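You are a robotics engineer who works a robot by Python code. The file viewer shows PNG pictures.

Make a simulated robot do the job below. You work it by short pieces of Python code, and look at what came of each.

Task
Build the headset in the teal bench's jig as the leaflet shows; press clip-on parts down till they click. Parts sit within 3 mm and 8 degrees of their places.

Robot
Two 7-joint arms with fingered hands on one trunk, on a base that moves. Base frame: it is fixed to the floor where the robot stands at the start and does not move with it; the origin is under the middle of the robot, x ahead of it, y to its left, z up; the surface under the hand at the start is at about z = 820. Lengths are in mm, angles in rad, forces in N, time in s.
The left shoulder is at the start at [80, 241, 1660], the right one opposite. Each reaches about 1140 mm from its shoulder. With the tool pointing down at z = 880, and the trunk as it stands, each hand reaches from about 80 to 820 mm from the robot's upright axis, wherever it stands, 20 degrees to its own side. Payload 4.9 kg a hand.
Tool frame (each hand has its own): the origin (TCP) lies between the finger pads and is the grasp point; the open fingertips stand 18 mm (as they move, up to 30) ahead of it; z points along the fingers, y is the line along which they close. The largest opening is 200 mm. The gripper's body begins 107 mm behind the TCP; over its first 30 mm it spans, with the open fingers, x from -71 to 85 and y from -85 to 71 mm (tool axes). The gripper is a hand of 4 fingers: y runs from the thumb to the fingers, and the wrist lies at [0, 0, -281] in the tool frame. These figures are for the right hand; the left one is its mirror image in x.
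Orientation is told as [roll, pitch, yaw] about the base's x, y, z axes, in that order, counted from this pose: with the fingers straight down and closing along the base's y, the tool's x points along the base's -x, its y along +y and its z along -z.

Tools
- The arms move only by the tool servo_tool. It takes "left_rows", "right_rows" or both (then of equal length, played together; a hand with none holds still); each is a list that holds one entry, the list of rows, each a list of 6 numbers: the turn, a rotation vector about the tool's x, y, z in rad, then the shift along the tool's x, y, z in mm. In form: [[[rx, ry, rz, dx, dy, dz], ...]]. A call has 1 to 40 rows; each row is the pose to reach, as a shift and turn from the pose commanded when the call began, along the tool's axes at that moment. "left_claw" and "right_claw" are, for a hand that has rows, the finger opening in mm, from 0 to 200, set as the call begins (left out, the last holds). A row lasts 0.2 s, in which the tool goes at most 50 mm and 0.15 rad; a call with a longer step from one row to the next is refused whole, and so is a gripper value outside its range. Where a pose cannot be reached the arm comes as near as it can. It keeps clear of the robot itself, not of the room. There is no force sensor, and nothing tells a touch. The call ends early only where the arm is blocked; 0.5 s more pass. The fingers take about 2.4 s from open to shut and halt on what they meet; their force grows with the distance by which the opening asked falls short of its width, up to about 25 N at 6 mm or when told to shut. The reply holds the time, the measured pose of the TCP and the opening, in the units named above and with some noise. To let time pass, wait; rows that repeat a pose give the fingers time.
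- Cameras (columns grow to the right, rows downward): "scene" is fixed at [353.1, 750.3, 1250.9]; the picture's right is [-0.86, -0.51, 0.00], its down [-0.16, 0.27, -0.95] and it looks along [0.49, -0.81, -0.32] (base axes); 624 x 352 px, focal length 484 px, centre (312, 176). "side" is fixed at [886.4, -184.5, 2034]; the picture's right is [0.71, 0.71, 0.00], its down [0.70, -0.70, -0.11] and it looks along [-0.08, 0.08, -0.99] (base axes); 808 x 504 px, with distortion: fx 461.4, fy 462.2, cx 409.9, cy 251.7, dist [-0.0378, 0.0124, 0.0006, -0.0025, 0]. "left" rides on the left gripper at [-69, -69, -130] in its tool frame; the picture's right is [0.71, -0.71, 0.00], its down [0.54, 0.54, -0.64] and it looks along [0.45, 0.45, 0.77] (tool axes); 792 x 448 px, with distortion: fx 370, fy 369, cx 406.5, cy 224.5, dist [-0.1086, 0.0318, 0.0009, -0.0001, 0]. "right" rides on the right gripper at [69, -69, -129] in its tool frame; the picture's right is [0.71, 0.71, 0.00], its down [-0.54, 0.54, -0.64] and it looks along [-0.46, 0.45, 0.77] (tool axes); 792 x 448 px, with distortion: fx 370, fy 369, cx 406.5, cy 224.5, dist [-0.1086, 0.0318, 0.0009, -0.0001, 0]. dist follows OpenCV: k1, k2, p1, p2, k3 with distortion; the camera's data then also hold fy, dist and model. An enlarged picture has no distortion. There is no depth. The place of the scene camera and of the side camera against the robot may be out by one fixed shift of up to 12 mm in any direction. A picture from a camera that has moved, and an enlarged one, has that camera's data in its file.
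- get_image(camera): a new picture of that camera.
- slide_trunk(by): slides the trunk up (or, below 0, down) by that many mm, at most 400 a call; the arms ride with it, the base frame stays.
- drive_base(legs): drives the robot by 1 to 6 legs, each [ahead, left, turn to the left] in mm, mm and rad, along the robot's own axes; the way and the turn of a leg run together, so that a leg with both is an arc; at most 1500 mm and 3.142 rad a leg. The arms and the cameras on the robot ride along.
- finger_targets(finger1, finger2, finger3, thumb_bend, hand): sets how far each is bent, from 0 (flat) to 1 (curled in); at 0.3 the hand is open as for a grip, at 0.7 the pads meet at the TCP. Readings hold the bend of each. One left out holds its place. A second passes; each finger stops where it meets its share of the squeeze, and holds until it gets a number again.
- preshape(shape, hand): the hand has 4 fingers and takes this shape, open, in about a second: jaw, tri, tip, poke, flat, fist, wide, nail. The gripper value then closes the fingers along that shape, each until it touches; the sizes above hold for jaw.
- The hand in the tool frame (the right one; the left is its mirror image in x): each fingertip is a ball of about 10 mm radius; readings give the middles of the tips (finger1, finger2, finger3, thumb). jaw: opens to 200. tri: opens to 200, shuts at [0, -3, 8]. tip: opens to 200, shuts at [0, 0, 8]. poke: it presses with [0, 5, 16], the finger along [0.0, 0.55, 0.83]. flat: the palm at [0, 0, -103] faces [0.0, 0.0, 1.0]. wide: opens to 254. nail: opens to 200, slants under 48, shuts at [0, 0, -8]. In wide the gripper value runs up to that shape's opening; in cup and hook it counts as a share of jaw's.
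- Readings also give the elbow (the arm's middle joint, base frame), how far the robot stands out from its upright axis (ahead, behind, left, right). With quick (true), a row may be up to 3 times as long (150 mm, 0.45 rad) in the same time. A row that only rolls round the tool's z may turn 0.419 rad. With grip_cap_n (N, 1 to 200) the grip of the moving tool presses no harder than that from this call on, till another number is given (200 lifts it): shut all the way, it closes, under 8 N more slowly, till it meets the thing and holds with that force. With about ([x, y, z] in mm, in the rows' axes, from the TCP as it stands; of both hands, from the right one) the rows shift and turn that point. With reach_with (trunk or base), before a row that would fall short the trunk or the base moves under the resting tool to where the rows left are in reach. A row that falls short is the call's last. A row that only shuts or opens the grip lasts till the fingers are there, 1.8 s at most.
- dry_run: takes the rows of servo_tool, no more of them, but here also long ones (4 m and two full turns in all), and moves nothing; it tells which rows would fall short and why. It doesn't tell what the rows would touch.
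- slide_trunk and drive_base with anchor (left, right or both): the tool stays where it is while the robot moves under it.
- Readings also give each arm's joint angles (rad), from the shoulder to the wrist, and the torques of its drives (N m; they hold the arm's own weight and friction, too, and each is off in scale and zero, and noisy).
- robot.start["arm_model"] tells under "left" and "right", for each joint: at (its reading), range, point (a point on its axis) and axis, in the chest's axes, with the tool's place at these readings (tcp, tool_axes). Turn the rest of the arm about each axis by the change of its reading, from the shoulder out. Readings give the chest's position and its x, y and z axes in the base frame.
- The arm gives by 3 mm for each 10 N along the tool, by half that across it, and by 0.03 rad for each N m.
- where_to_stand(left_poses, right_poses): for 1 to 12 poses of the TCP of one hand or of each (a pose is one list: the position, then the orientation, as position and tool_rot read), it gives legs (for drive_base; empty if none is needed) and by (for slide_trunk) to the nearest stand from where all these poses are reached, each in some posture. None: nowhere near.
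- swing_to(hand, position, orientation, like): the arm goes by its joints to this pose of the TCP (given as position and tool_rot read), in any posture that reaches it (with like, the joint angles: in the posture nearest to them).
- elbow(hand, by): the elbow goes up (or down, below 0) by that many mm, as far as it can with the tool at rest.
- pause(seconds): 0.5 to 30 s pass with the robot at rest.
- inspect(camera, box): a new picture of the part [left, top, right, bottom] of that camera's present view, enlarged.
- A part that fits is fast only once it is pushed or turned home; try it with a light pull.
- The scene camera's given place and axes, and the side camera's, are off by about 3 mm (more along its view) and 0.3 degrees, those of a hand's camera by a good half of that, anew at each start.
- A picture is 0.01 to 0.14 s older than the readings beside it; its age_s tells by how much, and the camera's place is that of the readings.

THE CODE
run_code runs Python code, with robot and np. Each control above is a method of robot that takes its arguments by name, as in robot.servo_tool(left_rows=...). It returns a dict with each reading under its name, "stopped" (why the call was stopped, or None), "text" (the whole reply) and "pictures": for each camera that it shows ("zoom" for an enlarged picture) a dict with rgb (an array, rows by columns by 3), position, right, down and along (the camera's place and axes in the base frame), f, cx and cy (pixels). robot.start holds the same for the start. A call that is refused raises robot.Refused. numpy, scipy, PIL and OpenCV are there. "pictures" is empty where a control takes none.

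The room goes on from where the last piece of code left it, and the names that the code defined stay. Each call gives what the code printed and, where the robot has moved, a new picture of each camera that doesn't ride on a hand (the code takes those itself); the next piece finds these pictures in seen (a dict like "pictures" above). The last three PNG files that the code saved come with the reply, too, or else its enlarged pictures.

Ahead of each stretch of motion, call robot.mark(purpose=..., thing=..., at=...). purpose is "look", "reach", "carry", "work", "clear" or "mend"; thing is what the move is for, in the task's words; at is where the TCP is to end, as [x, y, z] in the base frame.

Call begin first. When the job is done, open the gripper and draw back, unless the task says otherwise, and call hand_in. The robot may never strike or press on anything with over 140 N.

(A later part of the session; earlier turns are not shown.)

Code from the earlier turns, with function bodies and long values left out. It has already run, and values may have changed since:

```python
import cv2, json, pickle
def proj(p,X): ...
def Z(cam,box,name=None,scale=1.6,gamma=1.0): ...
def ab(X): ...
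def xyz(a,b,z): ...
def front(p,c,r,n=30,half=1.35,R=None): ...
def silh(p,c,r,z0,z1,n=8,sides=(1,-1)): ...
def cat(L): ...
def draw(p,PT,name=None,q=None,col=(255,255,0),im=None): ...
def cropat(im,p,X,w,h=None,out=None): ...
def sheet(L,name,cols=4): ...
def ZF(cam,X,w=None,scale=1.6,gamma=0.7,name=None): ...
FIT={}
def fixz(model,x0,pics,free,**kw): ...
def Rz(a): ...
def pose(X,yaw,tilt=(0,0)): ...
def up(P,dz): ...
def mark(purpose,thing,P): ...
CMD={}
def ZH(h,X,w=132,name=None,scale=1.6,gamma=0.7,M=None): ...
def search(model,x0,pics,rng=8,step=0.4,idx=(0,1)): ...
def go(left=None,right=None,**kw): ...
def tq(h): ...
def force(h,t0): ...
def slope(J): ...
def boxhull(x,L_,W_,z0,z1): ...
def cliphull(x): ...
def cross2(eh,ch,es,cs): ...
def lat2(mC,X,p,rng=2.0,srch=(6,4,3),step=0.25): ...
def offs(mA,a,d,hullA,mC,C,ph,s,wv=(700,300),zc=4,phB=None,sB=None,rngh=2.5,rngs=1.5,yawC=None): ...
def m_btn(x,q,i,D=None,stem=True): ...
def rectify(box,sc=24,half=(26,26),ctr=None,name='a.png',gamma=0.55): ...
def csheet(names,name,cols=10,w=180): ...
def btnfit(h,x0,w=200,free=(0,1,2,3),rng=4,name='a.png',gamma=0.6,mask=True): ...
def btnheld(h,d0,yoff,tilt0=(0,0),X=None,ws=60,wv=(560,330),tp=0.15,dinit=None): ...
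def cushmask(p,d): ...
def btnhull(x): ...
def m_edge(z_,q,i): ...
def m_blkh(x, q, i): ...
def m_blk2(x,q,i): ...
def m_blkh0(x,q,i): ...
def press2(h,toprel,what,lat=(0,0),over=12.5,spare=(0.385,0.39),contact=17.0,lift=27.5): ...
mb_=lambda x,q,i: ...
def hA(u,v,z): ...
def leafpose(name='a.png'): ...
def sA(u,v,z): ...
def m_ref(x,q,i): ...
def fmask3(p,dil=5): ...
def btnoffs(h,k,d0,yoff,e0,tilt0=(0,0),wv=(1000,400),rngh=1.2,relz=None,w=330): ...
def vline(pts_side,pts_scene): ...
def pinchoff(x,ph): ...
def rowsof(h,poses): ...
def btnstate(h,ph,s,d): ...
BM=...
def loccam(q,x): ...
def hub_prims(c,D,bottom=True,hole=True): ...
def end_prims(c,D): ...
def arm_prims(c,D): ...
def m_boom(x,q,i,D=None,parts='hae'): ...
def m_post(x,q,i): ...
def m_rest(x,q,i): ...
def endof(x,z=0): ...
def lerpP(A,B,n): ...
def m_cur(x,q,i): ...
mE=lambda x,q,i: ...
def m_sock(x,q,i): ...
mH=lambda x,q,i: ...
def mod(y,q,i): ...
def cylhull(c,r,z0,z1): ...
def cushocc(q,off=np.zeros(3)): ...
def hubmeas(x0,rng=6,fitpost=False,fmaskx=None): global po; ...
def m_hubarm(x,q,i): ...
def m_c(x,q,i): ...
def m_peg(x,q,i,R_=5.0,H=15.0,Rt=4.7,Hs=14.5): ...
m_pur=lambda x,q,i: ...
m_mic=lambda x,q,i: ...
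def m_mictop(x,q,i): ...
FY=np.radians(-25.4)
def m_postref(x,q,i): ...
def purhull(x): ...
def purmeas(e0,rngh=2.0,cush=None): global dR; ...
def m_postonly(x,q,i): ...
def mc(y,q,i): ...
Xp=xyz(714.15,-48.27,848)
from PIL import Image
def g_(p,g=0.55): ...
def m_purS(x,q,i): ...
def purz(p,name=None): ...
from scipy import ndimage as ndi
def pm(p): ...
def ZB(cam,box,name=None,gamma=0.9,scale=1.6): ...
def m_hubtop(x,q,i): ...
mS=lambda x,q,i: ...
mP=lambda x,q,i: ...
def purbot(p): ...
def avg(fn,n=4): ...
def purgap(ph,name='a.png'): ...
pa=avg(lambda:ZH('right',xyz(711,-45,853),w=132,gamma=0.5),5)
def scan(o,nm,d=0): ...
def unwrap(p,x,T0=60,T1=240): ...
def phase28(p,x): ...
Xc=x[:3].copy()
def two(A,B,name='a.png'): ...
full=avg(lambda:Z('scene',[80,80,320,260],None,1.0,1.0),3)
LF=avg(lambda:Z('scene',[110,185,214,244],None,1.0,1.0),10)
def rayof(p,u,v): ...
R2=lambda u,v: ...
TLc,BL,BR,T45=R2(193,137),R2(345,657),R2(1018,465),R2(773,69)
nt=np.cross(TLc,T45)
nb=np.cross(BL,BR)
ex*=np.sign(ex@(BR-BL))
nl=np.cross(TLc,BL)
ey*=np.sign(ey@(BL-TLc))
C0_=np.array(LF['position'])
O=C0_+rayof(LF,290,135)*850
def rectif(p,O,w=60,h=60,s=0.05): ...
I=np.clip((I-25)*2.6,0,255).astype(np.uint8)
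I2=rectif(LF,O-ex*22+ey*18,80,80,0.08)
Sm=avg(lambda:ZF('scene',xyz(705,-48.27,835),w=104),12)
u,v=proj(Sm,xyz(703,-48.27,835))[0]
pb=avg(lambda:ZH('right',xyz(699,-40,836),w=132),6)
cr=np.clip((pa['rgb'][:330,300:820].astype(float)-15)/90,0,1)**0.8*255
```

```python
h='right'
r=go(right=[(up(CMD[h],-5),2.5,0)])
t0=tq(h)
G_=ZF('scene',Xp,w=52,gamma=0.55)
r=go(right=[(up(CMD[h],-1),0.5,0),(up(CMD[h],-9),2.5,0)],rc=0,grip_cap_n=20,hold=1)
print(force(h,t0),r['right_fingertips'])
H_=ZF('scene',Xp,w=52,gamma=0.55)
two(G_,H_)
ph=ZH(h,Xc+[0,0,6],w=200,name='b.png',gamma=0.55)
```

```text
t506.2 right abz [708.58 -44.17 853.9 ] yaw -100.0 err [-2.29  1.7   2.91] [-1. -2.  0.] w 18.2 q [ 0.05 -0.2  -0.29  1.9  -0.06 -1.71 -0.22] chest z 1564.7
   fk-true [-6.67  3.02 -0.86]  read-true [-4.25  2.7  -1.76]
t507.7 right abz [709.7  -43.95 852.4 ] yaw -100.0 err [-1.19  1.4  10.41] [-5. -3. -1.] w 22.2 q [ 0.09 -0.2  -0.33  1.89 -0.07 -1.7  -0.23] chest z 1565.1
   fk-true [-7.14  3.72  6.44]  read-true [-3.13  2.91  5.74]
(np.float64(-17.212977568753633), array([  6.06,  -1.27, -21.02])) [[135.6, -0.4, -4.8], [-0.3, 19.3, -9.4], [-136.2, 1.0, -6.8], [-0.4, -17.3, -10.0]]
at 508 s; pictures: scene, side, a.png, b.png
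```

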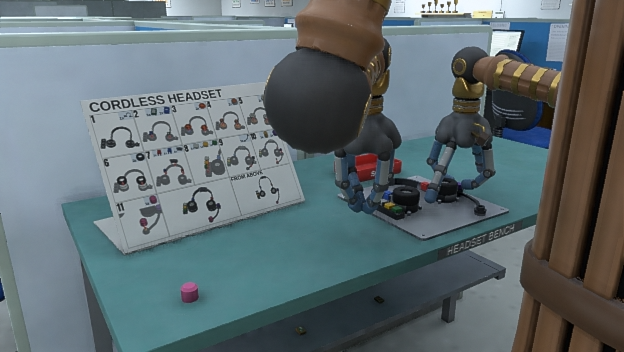

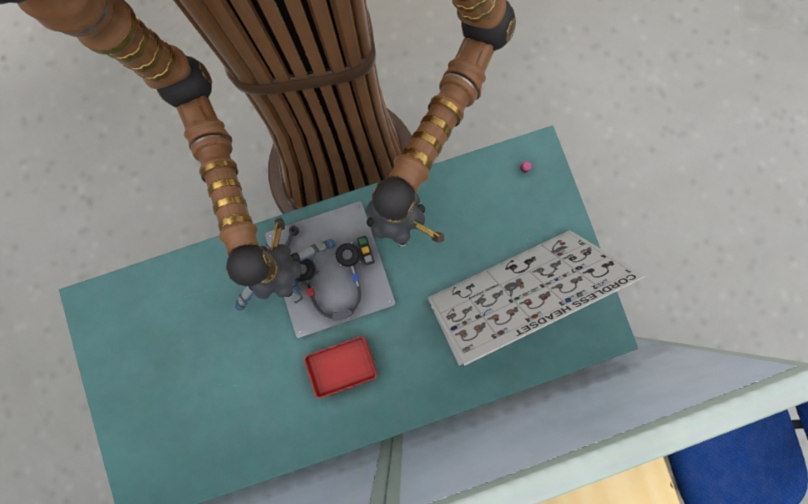

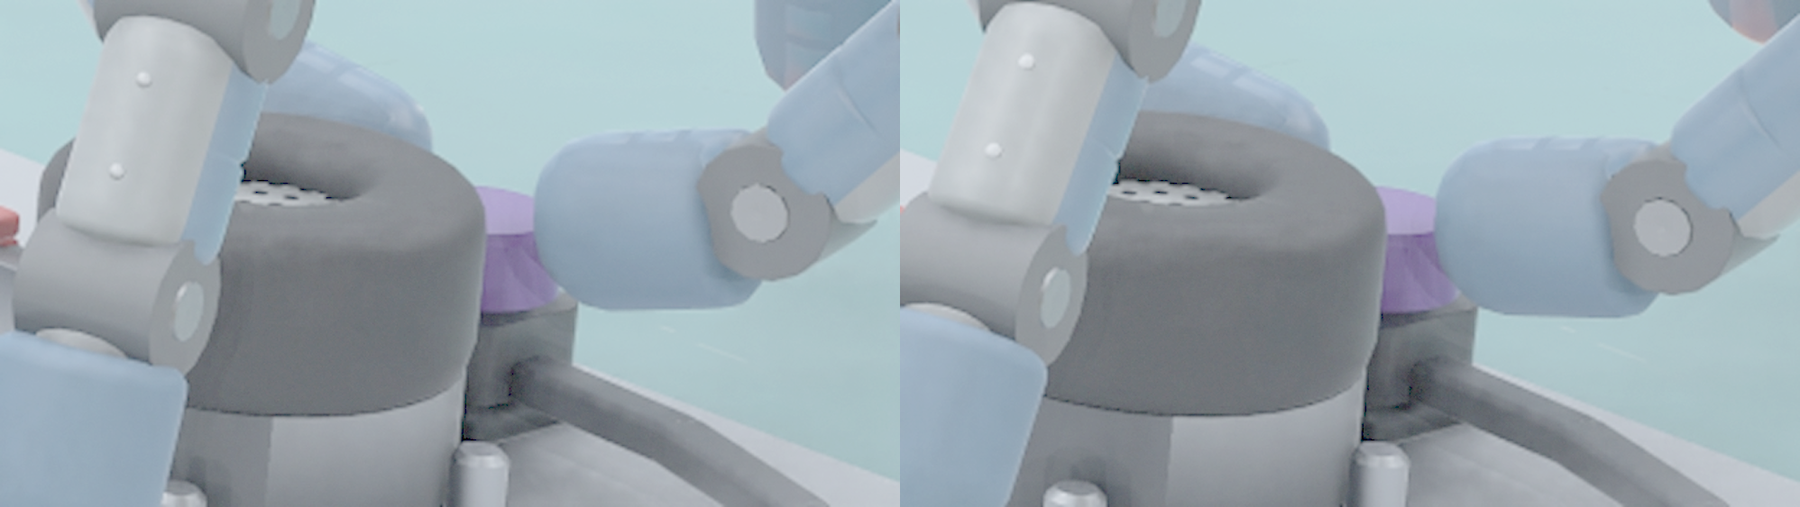

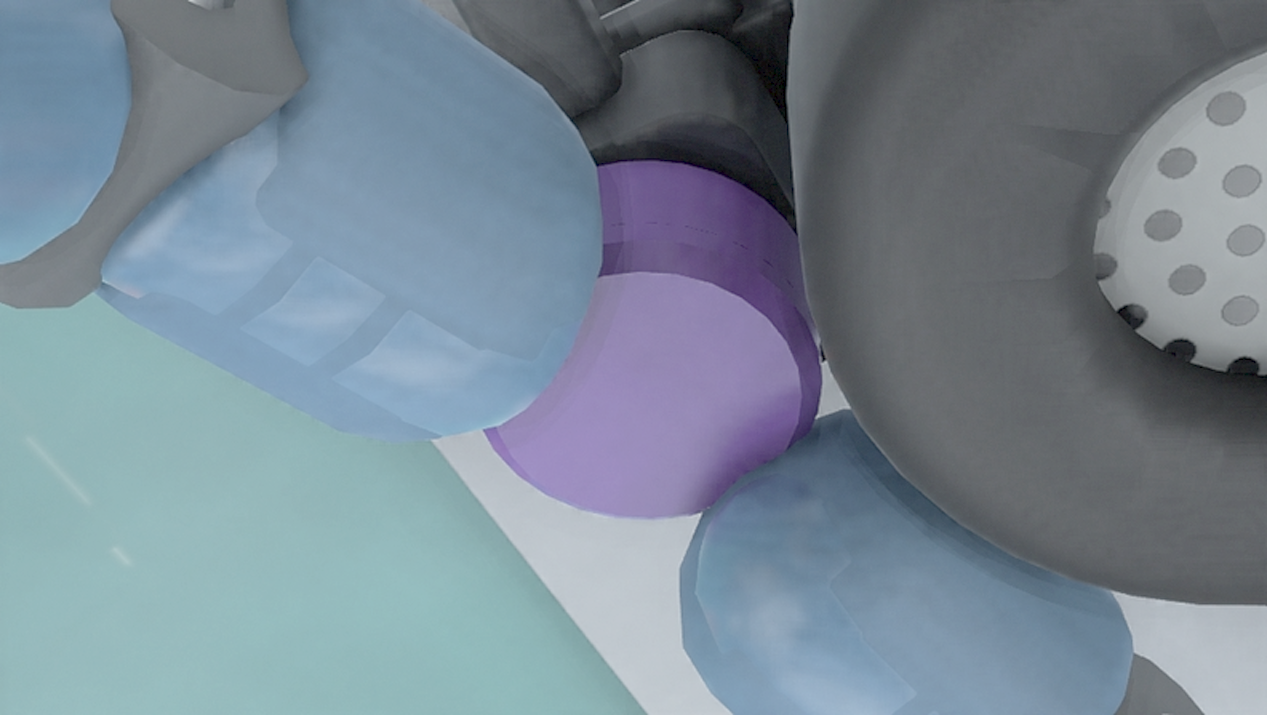

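```python
from scipy.optimize import least_squares
LF2=avg(lambda:Z('scene',[110,185,214,244],None,1.6,1.0),10)
s_=0.04; O2=O-ex*22+ey*18
I3=rectif(LF2,O2,80,80,s_); Gy=np.log(I3.mean(2).clip(3,None)); Gy=ndi.gaussian_filter(Gy,1.5)
print(I3.shape)
# leaflet px = 2x of b.png; model in (u,v,z) from the post at hub bottom
def lproj(c,X):
    s,e,az,x0,y0,k,sy=c; X=np.atleast_2d(X)
    rgt=np.array([-np.sin(az),-np.cos(az),0]); fw=np.array([np.cos(az),-np.sin(az),0])
    dep=X@fw*np.cos(e)-X[:,2]*np.sin(e)
    w=1/(1+k*1e-3*dep)
    return np.c_[x0+s*(X@rgt)*w, y0-sy*s*(X@fw*np.sin(e)+X[:,2]*np.cos(e))*w]
def arcp(cu,cv,z,R,a0,a1,n): 
    t=np.radians(np.linspace(a0,a1,n)); return np.c_[cu+R*np.cos(t),cv+R*np.sin(t),np.full(n,z)]
def linp(A,B,n): return np.linspace(A,B,n)
EU,EV=-BM['ex'],-BM['ey']
def curves(g):
    return dict(captop=arcp(0,0,12+g+10.9,10.4,60,200,25),capch=arcp(0,0,12+g+9.45,11.9,95,195,20),capbot=arcp(0,0,12+g,11.9,95,150,12),
      hubtop1=np.vstack([arcp(-6.5,6.5,12,5.5,110,180,8)]),hubtop2=linp([-12,-4,12],[-12,-7,12],5),
      hubbot1=arcp(-6.5,6.5,0,5.5,110,180,8),hubbot2=linp([-12,-3.5,0],[-12,-7,0],5),ledge1=linp([-12,10,-6],[-12,8,-6],3),ledge2=linp([-12,-2.5,-6],[-12,-8,-6],5),
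      seam=arcp(0,44,13,29,100,225,25),cupbot=arcp(0,44,-6,29,100,205,25),
      basebot=arcp(EU,EV,0,12.94,85,250,20),basetop=arcp(EU,EV,5.12,12.94,85,250,20),ringbot=arcp(EU,EV,5.12,8.94,90,245,15),ringtop=arcp(EU,EV,12.08,8.94,90,245,15))
c=np.array([14.2*0.03/s_,np.radians(50),np.radians(-13),0,0,0,1.0])
c[3:5]+=np.array([1576,2*330-11.9*0.766*c[0]])-lproj(c,[0,0,12])[0]
def show(c,g):
    im=np.clip((I3-15)*2.4,0,255).astype(np.uint8).copy()
    for k,P in curves(g).items():
        for u,v in lproj(c,P): cv2.circle(im,(int(round(u)),int(round(v))),2,(255,255,0),-1)
    Image.fromarray(im[380:1560,620:1700]).save('a.png')
import cv2
show(c,0.3)
```

```text
(2000, 2000, 3)
at 508 s; pictures: a.png
```

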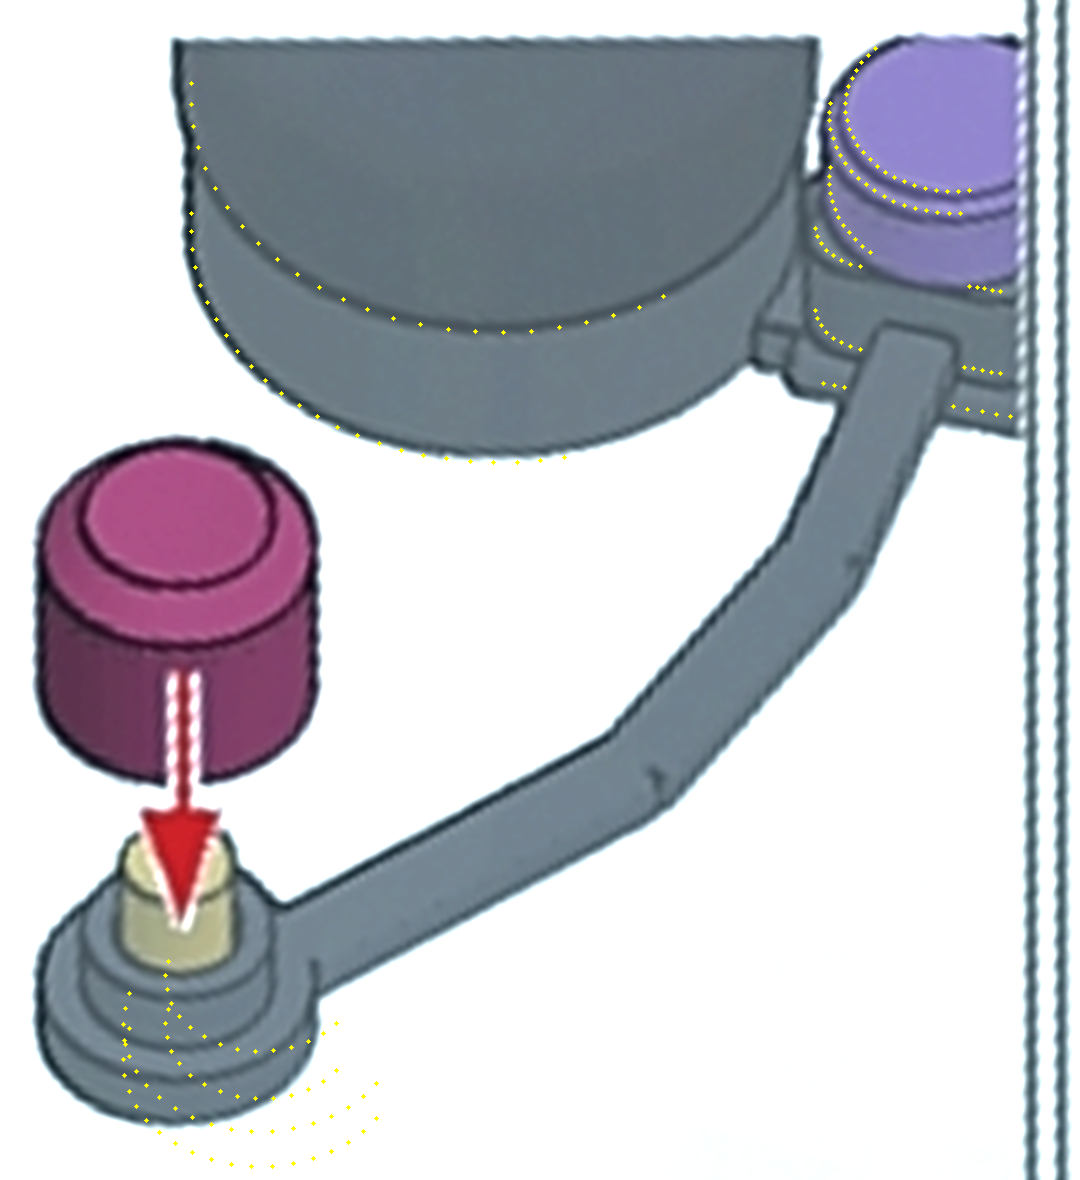

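```python
def lproj(c,X):
    s,e,az,x0,y0,k,sy,sk=c; X=np.atleast_2d(X)
    rgt=np.array([-np.sin(az),-np.cos(az),0]); fw=np.array([np.cos(az),-np.sin(az),0])
    dep=X@fw*np.cos(e)-X[:,2]*np.sin(e); w=1/(1+k*1e-3*dep)
    yy=-sy*s*(X@fw*np.sin(e)+X[:,2]*np.cos(e))*w
    return np.c_[x0+s*(X@rgt)*w+sk*yy, y0+yy]
def curves(q):
    g,zs,zb,Rs,hh,hsz=q
    return dict(captop=arcp(0,0,12+g+10.9,10.4,70,215,25),capch=arcp(0,0,12+g+9.45,11.9,105,215,20),capbot=arcp(0,0,12+g,11.9,95,160,12),
      hubtop1=arcp(-6.5,6.5,hh,5.5,125,180,8),hubtop2=linp([-12,-4,hh],[-12,-7,hh],5),
      hubbot1=arcp(-6.5,6.5,0,5.5,125,180,8),hubbot2=linp([-12,-4.5,0],[-12,-7,0],5),ledge1=linp([-hsz,10,zb],[-hsz,8,zb],3),ledge2=linp([-hsz,-4,zb],[-hsz,-9,zb],5),
      seam=arcp(0,44,zs,Rs,120,255,25),cupbot=arcp(0,44,zb,29,115,235,25),
      basebot=arcp(EU,EV,0,12.94,115,275,20),basetop=arcp(EU,EV,5.12,12.94,125,270,20),ringbot=arcp(EU,EV,5.12,8.94,125,265,15),ringtop=arcp(EU,EV,12.08,8.94,125,265,15))
q=np.array([0.3,13,-6,29,12,12.]); c=np.r_[c[:7],0]
# coarse landmarks
LM=[(lambda q:[0,0,12+q[0]+10.9],(620+955,380+114)),(lambda q:[0,44,q[1]],(620+497,380+97)),(lambda q:[EU,EV,0],(620+177,380+1019)),(lambda q:[EU,EV,12.08],(620+178,380+923))]
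def f0(y):
    cc=c.copy(); cc[:5]=y; return np.concatenate([lproj(cc,a(q))[0]-b for a,b in LM]+[[(y[0]-10.6)*50]])
c[:5]=least_squares(f0,c[:5]).x; print(c[0],np.degrees(c[1:3]))
def observe(c,q,sr):
    O_=[]
    for k,P in curves(q).items():
        U=lproj(c,P); T=np.gradient(U,axis=0); N=np.c_[T[:,1],-T[:,0]]; N/=np.linalg.norm(N,axis=1)[:,None]
        ts=np.arange(-sr,sr+.01,0.25)
        for j in range(len(P)):
            pts=U[j]+ts[:,None]*N[j]; f=lambda d:ndi.map_coordinates(Gy,[pts[:,1]+d*N[j,1],pts[:,0]+d*N[j,0]],order=1)
            v=f(0)-np.minimum(f(-5),f(5)); m=np.argmin(v); O_.append((k,j,pts[m],N[j],-v[m]))
    return O_
for sr in (10,7,5,4,4):
    Ob=observe(c,q,sr)
    def f1(y):
        C=curves(y[8:]); U={k:lproj(y[:8],P) for k,P in C.items()}
        return np.r_[[(U[k][j]-p)@n*(w>0.02) for k,j,p,n,w in Ob],(y[6]-1)/0.01,y[7]/0.01,(y[13]-12)/0.3,y[5]/1]
    R_=least_squares(f1,np.r_[c,q],loss='soft_l1',x_scale='jac'); c,q=R_.x[:8],R_.x[8:]
print('s,e,az',c[0],np.degrees(c[1:3]),c[5:],'g,zs,zb,Rs,hh,hs',q)
res=R_.fun[:len(Ob)]
for k in curves(q): print(k,np.round(np.mean([r_ for r_,o in zip(res,Ob) if o[0]==k]),2),end='; ')
show(c,q)
```

```text
10.749472368787488 [ 46.61 -16.95]
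s,e,az 10.665736770059443 [ 47.02 -16.13] [ 0.11  1.   -0.02] g,zs,zb,Rs,hh,hs [-0.79 11.08 -5.89 28.92 11.18 11.99]
captop 0.28; capch 0.65; capbot 0.06; hubtop1 1.07; hubtop2 -1.97; hubbot1 0.12; hubbot2 -0.18; ledge1 2.4; ledge2 -0.66; seam -0.01; cupbot -0.04; basebot 0.21; basetop 0.1; ringbot -0.84; ringtop 0.77;
at 508 s; pictures: a.png
```

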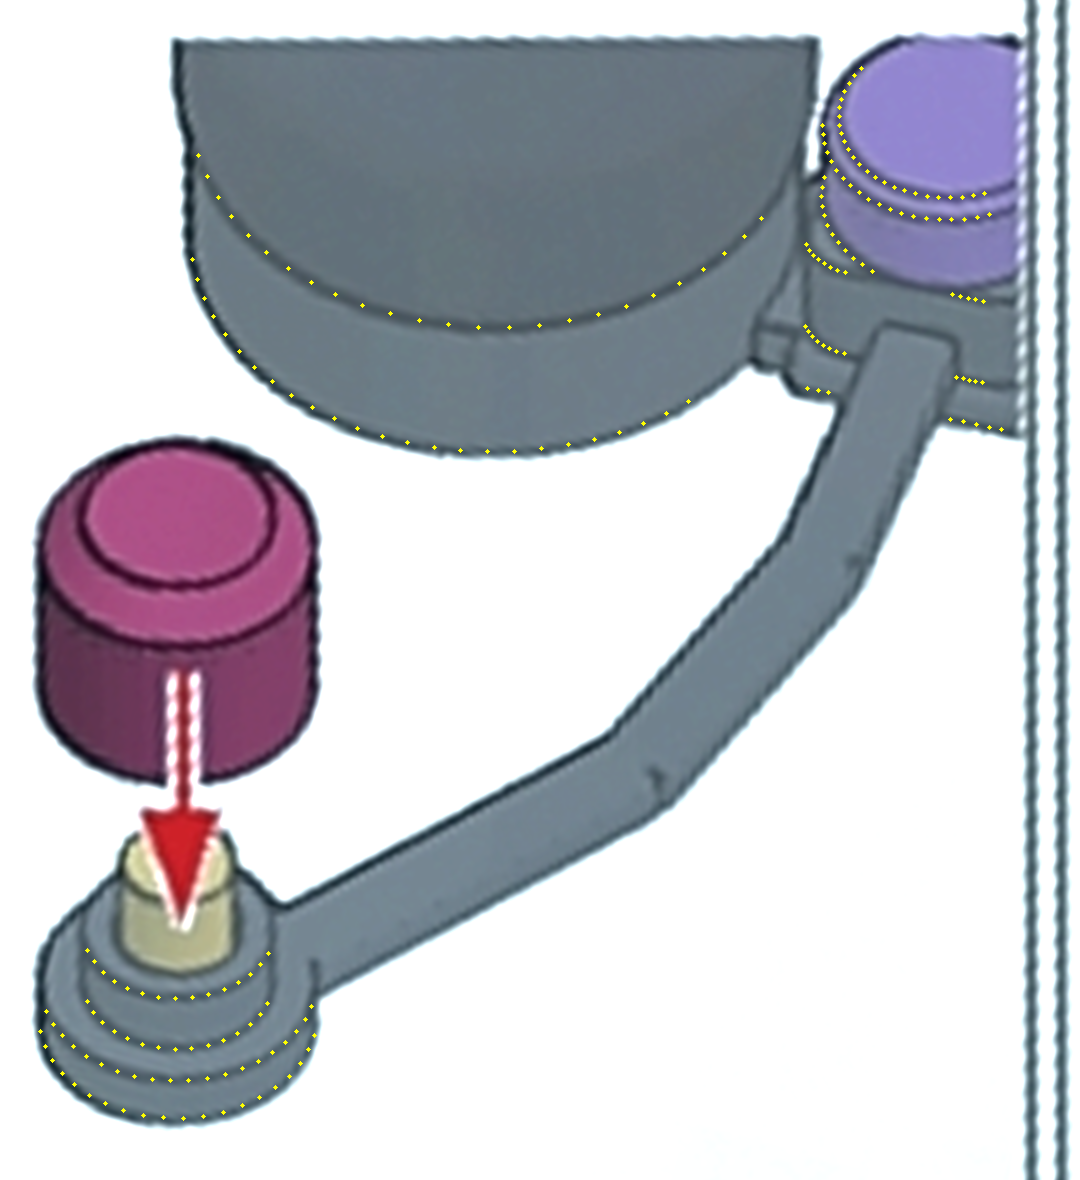

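```python
Sm=avg(lambda:ZF('scene',xyz(705,-30,835),w=104),12)
pb=avg(lambda:ZH('right',xyz(699,-35,836),w=160),6)
def W_(x,P): return np.atleast_2d(P)@Rz(x[3]).T+x[:3]
def realcurves(dh,dc,cam):
    if cam=='scene':
        return dict(capbot=arcp(0,0,11.2+dc,11.9,125,175,8),hubtop=np.vstack([linp([-12,6,11.2+dh],[-12,-6.5,11.2+dh],8)]),hubbot=linp([-12,6.5,dh],[-12,4,dh],3),ledgetop=linp([-12,9,0],[-12,4,0],3),
          ledgebot=linp([-12,9,-5.9],[-12,-4,-5.9],8),seam=arcp(0,44,11.1,29,105,190,14),cupbot=arcp(0,44,-5.9,29,105,190,14))
    return dict(capbot=arcp(0,0,11.2+dc,11.9,90,150,8),hubtop=arcp(-6.5,6.5,11.2+dh,5.5,90,180,8),hubbot=arcp(-6.5,6.5,dh,5.5,100,180,6),ledgebot=linp([-12,10,-5.9],[-12,2,-5.9],6),
          seam=arcp(0,44,11.1,29,170,230,10),cupbot=arcp(0,44,-5.9,29,170,230,10))
def ovl(p,x,dh,dc,cam,X,w,out=1100,lo=8,hi=80):
    u0,v0=proj(p,X)[0]; x0_,y0_=int(u0-w/2),int(v0-w*0.4); k=out/w
    cr=p['rgb'][y0_:y0_+int(w*.8),x0_:x0_+w].astype(float); cr=(np.clip((cr-lo)/hi,0,1)**0.75*255).astype(np.uint8)
    im=np.array(Image.fromarray(cr).resize((out,int(cr.shape[0]*k)),Image.BICUBIC))
    for nm,P in realcurves(dh,dc,cam).items():
        for u,v in proj(p,W_(x,P)): cv2.circle(im,(int(round((u-x0_+.5)*k-.5)),int(round((v-y0_+.5)*k-.5))),2,(255,0,0) if 'cap' in nm else (0,255,0) if 'hub' in nm else (255,255,0),-1)
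    return im
xf=np.r_[xyz(711.2,-48.0,831.2),FY+np.radians(-1)]
Image.fromarray(ovl(Sm,xf,0,0,'scene',xyz(700,-25,835),240,1300)).save('a.png')
```

```text
at 508 s; pictures: a.png
```

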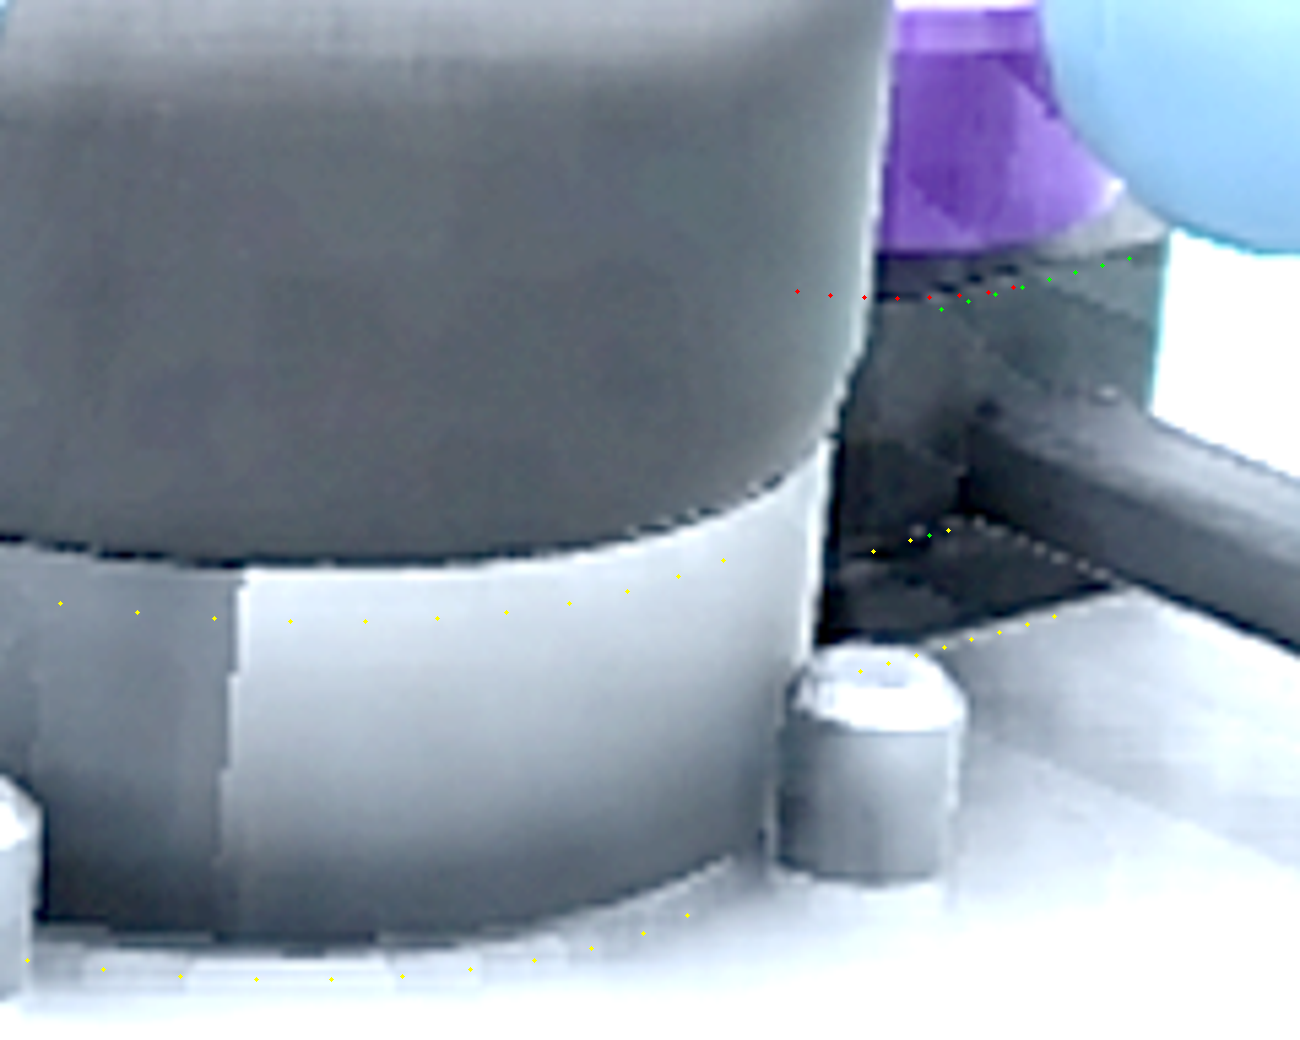

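```python
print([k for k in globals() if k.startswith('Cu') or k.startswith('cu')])
SL=avg(lambda:ZF('scene',xyz(713,136,840),w=104),10)
SR=avg(lambda:ZF('scene',xyz(713,-4,840),w=104),10)
def cr_(p,X,w=260,out=900,lo=5,hi=110):
    u0,v0=proj(p,X)[0]; x0_,y0_=int(u0-w/2),int(v0-w*0.5)
    cr=p['rgb'][y0_:y0_+w,x0_:x0_+w].astype(float); cr=(np.clip((cr-lo)/hi,0,1)**0.75*255).astype(np.uint8)
    return np.array(Image.fromarray(cr).resize((out,out),Image.BICUBIC))
Image.fromarray(np.hstack([cr_(SL,xyz(713,136,843),310),cr_(SR,xyz(713,-4,843),275)])).save('a.png')
```

```text
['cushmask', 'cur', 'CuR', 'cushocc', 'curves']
at 508 s; pictures: a.png
```

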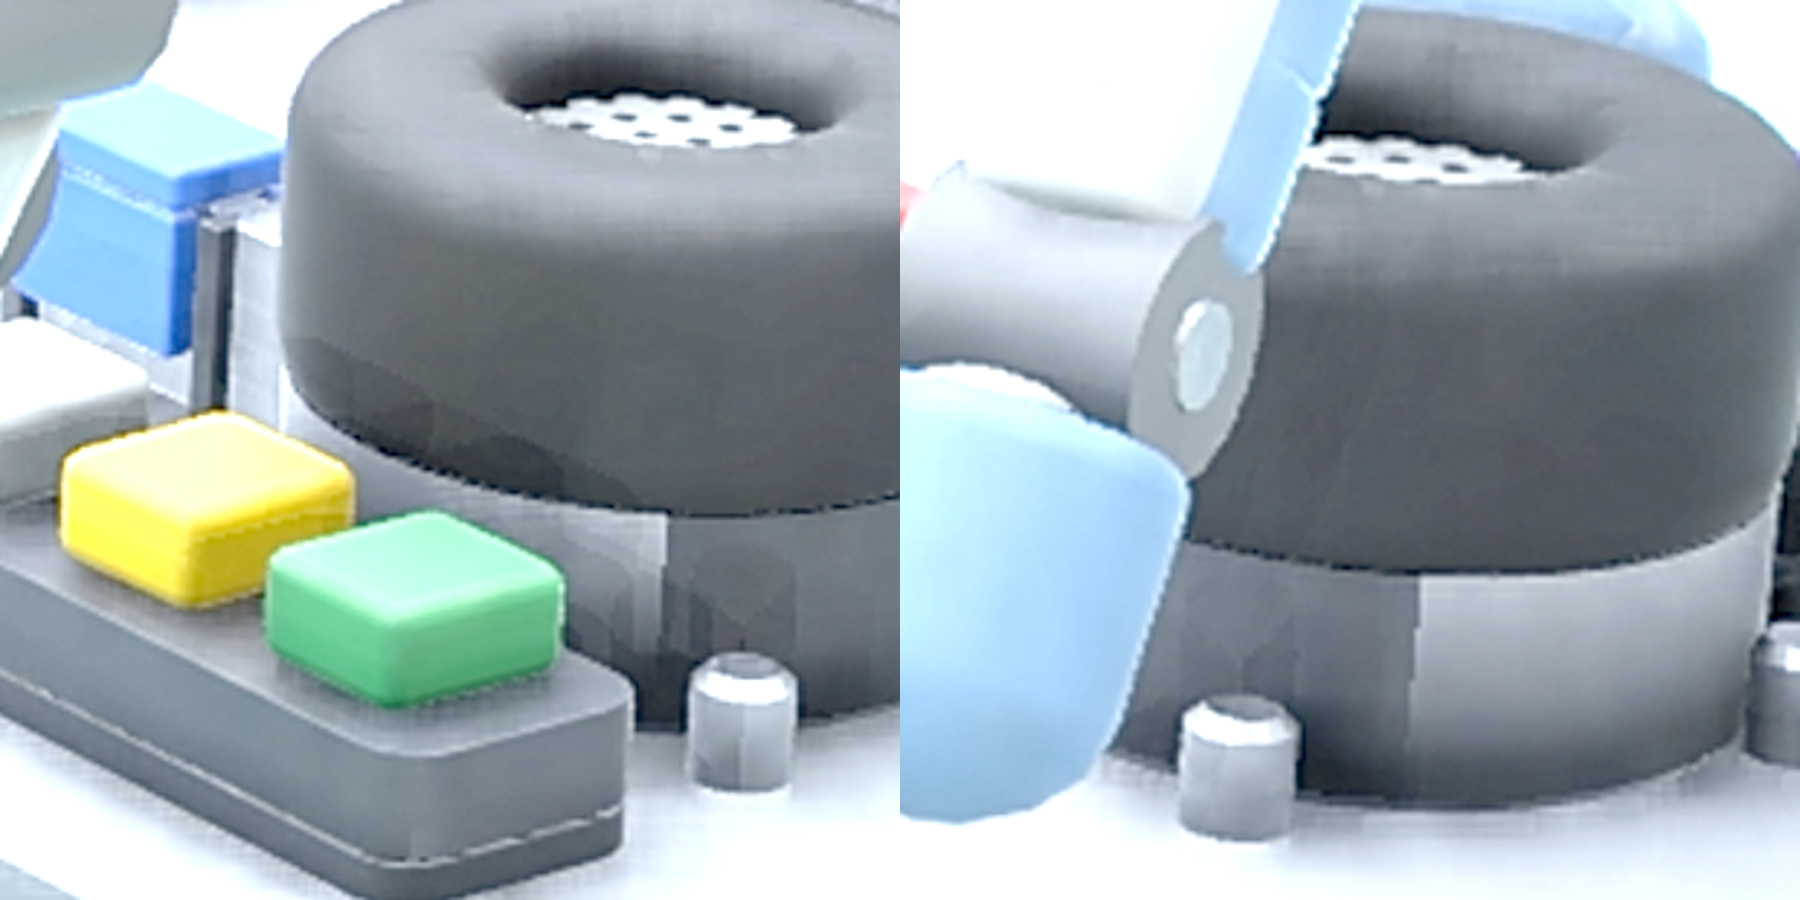

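```python
def vprofile(p,Cxy,R,ang,z0=820,z1=850):
    d=np.array(p['position'])[:2]-Cxy[:2]; a0=np.arctan2(d[1],d[0]); zs=np.arange(z0,z1,0.05); V=[]
    G=p['rgb'].astype(float).mean(2)
    for a in np.radians(ang):
        X=np.c_[np.full(len(zs),Cxy[0]+R*np.cos(a0+a)),np.full(len(zs),Cxy[1]+R*np.sin(a0+a)),zs]; U=proj(p,X); V.append(ndi.map_coordinates(G,[U[:,1],U[:,0]],order=3))
    return zs,np.mean(V,0)
import matplotlib; matplotlib.use('Agg'); import matplotlib.pyplot as plt
fig,ax=plt.subplots(2,1,figsize=(13,8))
for k,(p,C,angs) in enumerate(((SL,xyz(713,126,844),[np.linspace(-9,-5,5),np.linspace(14,24,8)]),(SR,xyz(711.5,-4,844),[np.linspace(-12,-4,8),np.linspace(2,14,8)]))):
    Cc=fixz(lambda x,q,i:cat([front(q,x[:3],29,30,1.0),silh(q,x[:3],30.1,7,16,8)]),np.r_[C],[p],(0,1),srch=(40,25,14,8,5))
    print(ab(Cc))
    for an in angs:
        zs,v=vprofile(p,Cc,29,an); ax[k].plot(zs,v)
    ax[k].set_xticks(np.arange(820,851,1)); ax[k].grid(); ax[k].set_ylim(0,110)
plt.tight_layout(); plt.savefig('a.png'); plt.close()
```

```text
Traceback (most recent call last):
  File "code393", line 7, in <module>
    import matplotlib; matplotlib.use('Agg'); import matplotlib.pyplot as plt
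    ^^^^^^^^^^^^^^^^^
ModuleNotFoundError: No module named 'matplotlib'
at 508 s; pictures: none, as the robot has not moved
```

```python
from scipy.signal import find_peaks
ims=[]
for k,(p,C,angs) in enumerate(((SL,xyz(713,126,844),[np.linspace(-9,-5,5),np.linspace(14,24,8)]),(SR,xyz(711.5,-4,844),[np.linspace(-12,-4,8),np.linspace(2,14,8)]))):
    md=lambda x,q,i:cat([front(q,x[:3],29,30,1.0),silh(q,x[:3],30.1,7,16,8)])
    Cc=search(md,C,[p],rng=8,step=0.5); Cc=fixz(md,Cc,[p],(0,1),srch=(6,4,3))
    print(ab(Cc)); ims.append(cropat(draw(p,md(Cc,p,0)),p,Cc,330,300,700))
    for an in angs:
        zs,v=vprofile(p,Cc,29,an); g=np.gradient(ndi.gaussian_filter1d(v,2),zs); pk,_=find_peaks(np.abs(g),height=5)
        print('   ',[(round(float(zs[j]),2),round(float(g[j]))) for j in pk])
sheet(ims,'a.png',2)
```

```text
fit n=28 med=0.94 px inl=0.71
[715.11 117.9  844.  ]
    [(825.8, 29), (826.35, 24), (826.8, -13), (827.45, -11), (828.5, -17), (829.45, -12), (830.15, -14), (830.6, 13), (831.0, -7), (831.45, 7), (832.3, 7), (833.25, 6), (836.2, 6), (838.1, 27), (838.85, 20), (840.3, -54), (841.0, 9), (841.4, 8), (843.35, 8), (844.25, 19), (845.25, -92), (846.1, 7), (848.2, 5), (849.5, 10)]
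    [(820.35, -6), (821.25, -55), (824.4, 7), (825.65, 5), (826.45, -10), (829.0, 55), (830.0, 15), (830.8, -54), (832.15, -10), (832.95, -43), (833.55, 7), (843.85, 7), (844.4, -63), (844.9, 26)]
  fit n=23 med=0.14 px inl=1.00
[712.09  -5.32 844.  ]
    [(820.15, -8), (821.0, -8), (822.05, -51), (822.65, -23), (823.8, -6), (825.75, -18), (826.3, 6), (826.7, -8), (829.85, 27), (830.4, 11), (831.6, -32), (833.1, -17), (833.9, 8), (844.1, -49), (844.8, 13)]
    [(820.65, -8), (821.55, -8), (822.6, -9), (823.55, -16), (824.4, -11), (825.75, -83), (826.65, -20), (827.35, 6), (830.35, 6), (832.95, 5), (842.9, -5), (843.5, 12), (844.15, -97), (844.8, 20)]
at 508 s; pictures: a.png
```

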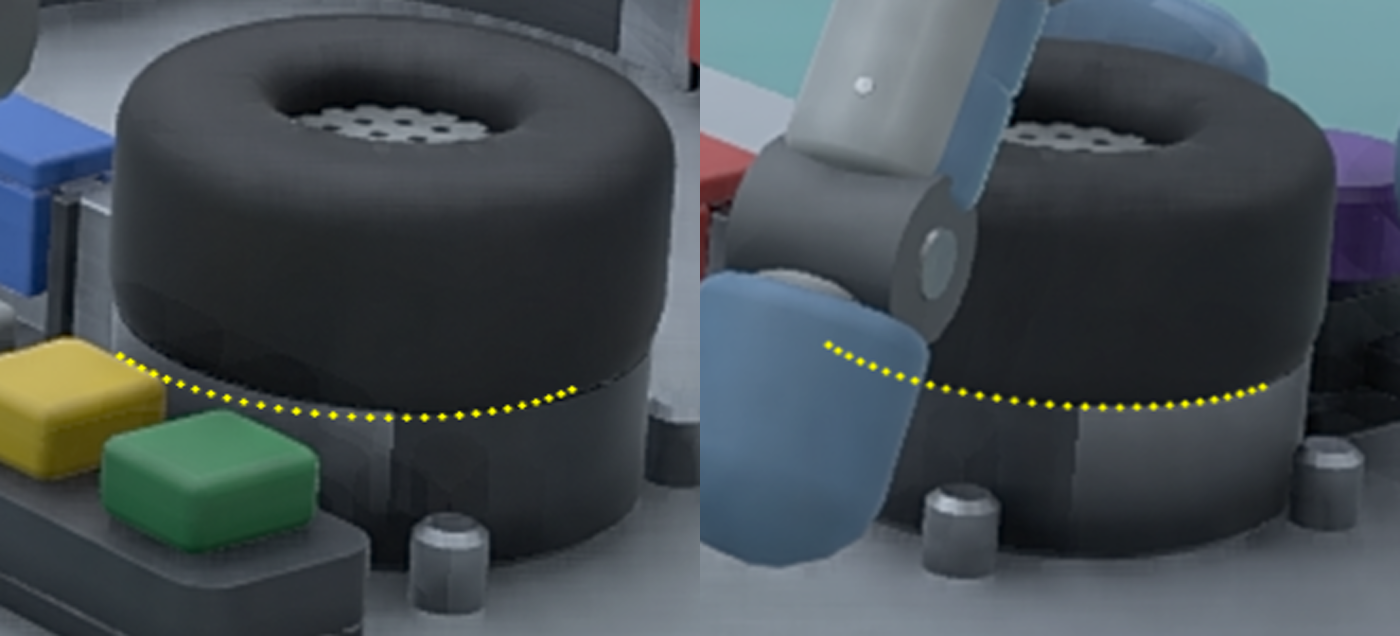

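```python
for k,v in list(globals().items()):
    if k.startswith('_'): continue
    if isinstance(v,np.ndarray) and v.ndim==1 and 3<=len(v)<=9 and v.dtype.kind=='f' and 815<v[2]<875 and k[0].isupper():
        print(k,ab(v[:3]).round(1),v[3:].round(2),end=' | ')
print()
for k,v in FIT.items(): print(k, np.round(v,2) if isinstance(v,np.ndarray) else v)
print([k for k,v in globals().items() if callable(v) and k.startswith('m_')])
```

```text
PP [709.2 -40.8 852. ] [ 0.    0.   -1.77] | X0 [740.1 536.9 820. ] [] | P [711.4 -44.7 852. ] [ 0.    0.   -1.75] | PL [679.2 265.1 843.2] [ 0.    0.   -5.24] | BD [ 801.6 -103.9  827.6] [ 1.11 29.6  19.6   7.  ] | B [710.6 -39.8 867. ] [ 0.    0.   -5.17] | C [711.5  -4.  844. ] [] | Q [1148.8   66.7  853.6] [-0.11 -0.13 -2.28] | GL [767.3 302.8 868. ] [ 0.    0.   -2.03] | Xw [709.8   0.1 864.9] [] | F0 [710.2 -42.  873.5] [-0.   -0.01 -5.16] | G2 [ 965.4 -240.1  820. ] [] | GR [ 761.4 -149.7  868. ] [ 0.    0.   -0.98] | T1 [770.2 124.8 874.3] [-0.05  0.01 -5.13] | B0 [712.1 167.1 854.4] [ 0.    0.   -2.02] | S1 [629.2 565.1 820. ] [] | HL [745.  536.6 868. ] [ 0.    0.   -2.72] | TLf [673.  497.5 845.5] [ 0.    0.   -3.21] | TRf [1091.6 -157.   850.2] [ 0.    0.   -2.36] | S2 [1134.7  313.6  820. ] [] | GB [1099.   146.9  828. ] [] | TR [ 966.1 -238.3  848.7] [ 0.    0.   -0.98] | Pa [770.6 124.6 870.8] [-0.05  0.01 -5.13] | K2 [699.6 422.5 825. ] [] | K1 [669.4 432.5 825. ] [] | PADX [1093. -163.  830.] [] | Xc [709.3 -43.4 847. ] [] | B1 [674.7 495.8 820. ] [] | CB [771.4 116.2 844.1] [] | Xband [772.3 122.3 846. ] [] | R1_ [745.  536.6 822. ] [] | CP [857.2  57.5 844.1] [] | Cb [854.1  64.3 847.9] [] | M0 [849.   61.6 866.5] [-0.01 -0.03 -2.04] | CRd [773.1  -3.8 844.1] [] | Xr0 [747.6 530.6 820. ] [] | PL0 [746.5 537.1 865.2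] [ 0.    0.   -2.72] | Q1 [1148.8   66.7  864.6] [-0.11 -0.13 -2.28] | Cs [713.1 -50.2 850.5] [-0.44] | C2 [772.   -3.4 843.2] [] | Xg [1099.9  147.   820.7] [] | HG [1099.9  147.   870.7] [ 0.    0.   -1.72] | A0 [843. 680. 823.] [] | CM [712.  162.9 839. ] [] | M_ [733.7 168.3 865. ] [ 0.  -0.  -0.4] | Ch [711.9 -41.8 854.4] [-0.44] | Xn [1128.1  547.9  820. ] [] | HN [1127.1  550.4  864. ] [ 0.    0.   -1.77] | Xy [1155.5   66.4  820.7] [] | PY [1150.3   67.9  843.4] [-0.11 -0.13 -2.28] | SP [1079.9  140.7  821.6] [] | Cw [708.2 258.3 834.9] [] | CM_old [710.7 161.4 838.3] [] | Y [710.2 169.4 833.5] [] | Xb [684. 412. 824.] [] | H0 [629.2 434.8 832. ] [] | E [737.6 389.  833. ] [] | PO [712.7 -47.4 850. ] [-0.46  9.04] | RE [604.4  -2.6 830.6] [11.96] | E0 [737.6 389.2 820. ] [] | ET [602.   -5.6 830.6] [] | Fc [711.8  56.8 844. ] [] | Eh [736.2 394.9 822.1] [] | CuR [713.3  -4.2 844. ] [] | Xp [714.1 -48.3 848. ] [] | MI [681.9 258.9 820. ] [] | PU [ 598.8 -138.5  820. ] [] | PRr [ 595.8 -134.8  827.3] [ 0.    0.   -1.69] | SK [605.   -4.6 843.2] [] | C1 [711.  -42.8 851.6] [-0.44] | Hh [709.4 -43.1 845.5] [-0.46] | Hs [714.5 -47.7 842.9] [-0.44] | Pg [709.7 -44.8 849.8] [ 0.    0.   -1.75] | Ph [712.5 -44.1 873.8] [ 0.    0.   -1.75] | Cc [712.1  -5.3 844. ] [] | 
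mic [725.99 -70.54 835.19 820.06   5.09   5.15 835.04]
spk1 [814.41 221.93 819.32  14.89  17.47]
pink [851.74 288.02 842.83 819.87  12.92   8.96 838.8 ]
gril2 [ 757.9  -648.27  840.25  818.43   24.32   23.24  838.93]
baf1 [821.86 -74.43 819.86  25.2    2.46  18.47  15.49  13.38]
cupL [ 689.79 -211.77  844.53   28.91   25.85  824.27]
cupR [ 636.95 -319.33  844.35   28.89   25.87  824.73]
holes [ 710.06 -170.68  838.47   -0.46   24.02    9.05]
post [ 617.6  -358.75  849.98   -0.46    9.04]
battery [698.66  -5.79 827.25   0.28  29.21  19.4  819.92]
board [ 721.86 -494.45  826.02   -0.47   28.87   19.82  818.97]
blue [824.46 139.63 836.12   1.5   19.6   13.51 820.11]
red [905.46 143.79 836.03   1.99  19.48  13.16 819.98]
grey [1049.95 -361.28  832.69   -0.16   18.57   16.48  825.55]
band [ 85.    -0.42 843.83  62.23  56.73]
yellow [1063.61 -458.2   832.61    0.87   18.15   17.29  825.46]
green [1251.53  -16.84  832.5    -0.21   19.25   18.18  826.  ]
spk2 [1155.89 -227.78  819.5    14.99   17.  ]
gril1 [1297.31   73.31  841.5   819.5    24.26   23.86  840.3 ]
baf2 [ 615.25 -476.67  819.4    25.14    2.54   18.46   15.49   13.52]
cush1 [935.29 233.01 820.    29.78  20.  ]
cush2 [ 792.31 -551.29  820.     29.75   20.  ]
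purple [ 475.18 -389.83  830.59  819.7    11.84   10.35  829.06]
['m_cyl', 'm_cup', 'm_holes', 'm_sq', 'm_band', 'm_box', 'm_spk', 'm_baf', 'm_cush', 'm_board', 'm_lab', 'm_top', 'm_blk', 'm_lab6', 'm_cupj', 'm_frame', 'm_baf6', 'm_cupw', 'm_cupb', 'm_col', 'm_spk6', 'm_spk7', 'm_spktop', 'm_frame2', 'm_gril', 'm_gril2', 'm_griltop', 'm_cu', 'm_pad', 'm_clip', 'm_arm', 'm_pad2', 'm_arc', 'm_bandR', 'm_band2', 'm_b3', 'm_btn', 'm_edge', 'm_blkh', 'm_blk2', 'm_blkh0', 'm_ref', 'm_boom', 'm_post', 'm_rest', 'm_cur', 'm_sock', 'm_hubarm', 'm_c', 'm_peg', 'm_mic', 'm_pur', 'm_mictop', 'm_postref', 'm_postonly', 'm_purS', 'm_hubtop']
at 508 s; pictures: none, as the robot has not moved
```

```python
h='right'
WR=pose(xyz(700,-290,935),np.radians(-112))
mark('clear','purple cap',WR)
P=CMD[h].copy(); P[2]=853.0
r=go(right=[(P,5,0)],rc=36,grip_cap_n=200,hold=3)
print(r['right_fingertips'])
p1=ZF('scene',xyz(714.15,0,860),w=150,name='a.png')
ph=ZH(h,Xc+[0,0,6],w=260,name='b.png',gamma=0.55)
```

```text
t509.1 right abz [709.51 -45.82 853.4 ] yaw -100.0 err [-2.19 -0.2   0.4 ] [-2. -1. -1.] w 36.7 q [ 0.09 -0.2  -0.32  1.9  -0.07 -1.71 -0.23] chest z 1566.3
   fk-true [-7.1   0.34 -0.81]  read-true [-3.32  1.04 -4.27]
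[[144.5, -0.4, -11.8], [1.2, 27.8, -8.2], [-145.7, 0.4, -12.0], [0.2, -26.6, -8.2]]
at 509 s; pictures: scene, side, a.png, b.png
```

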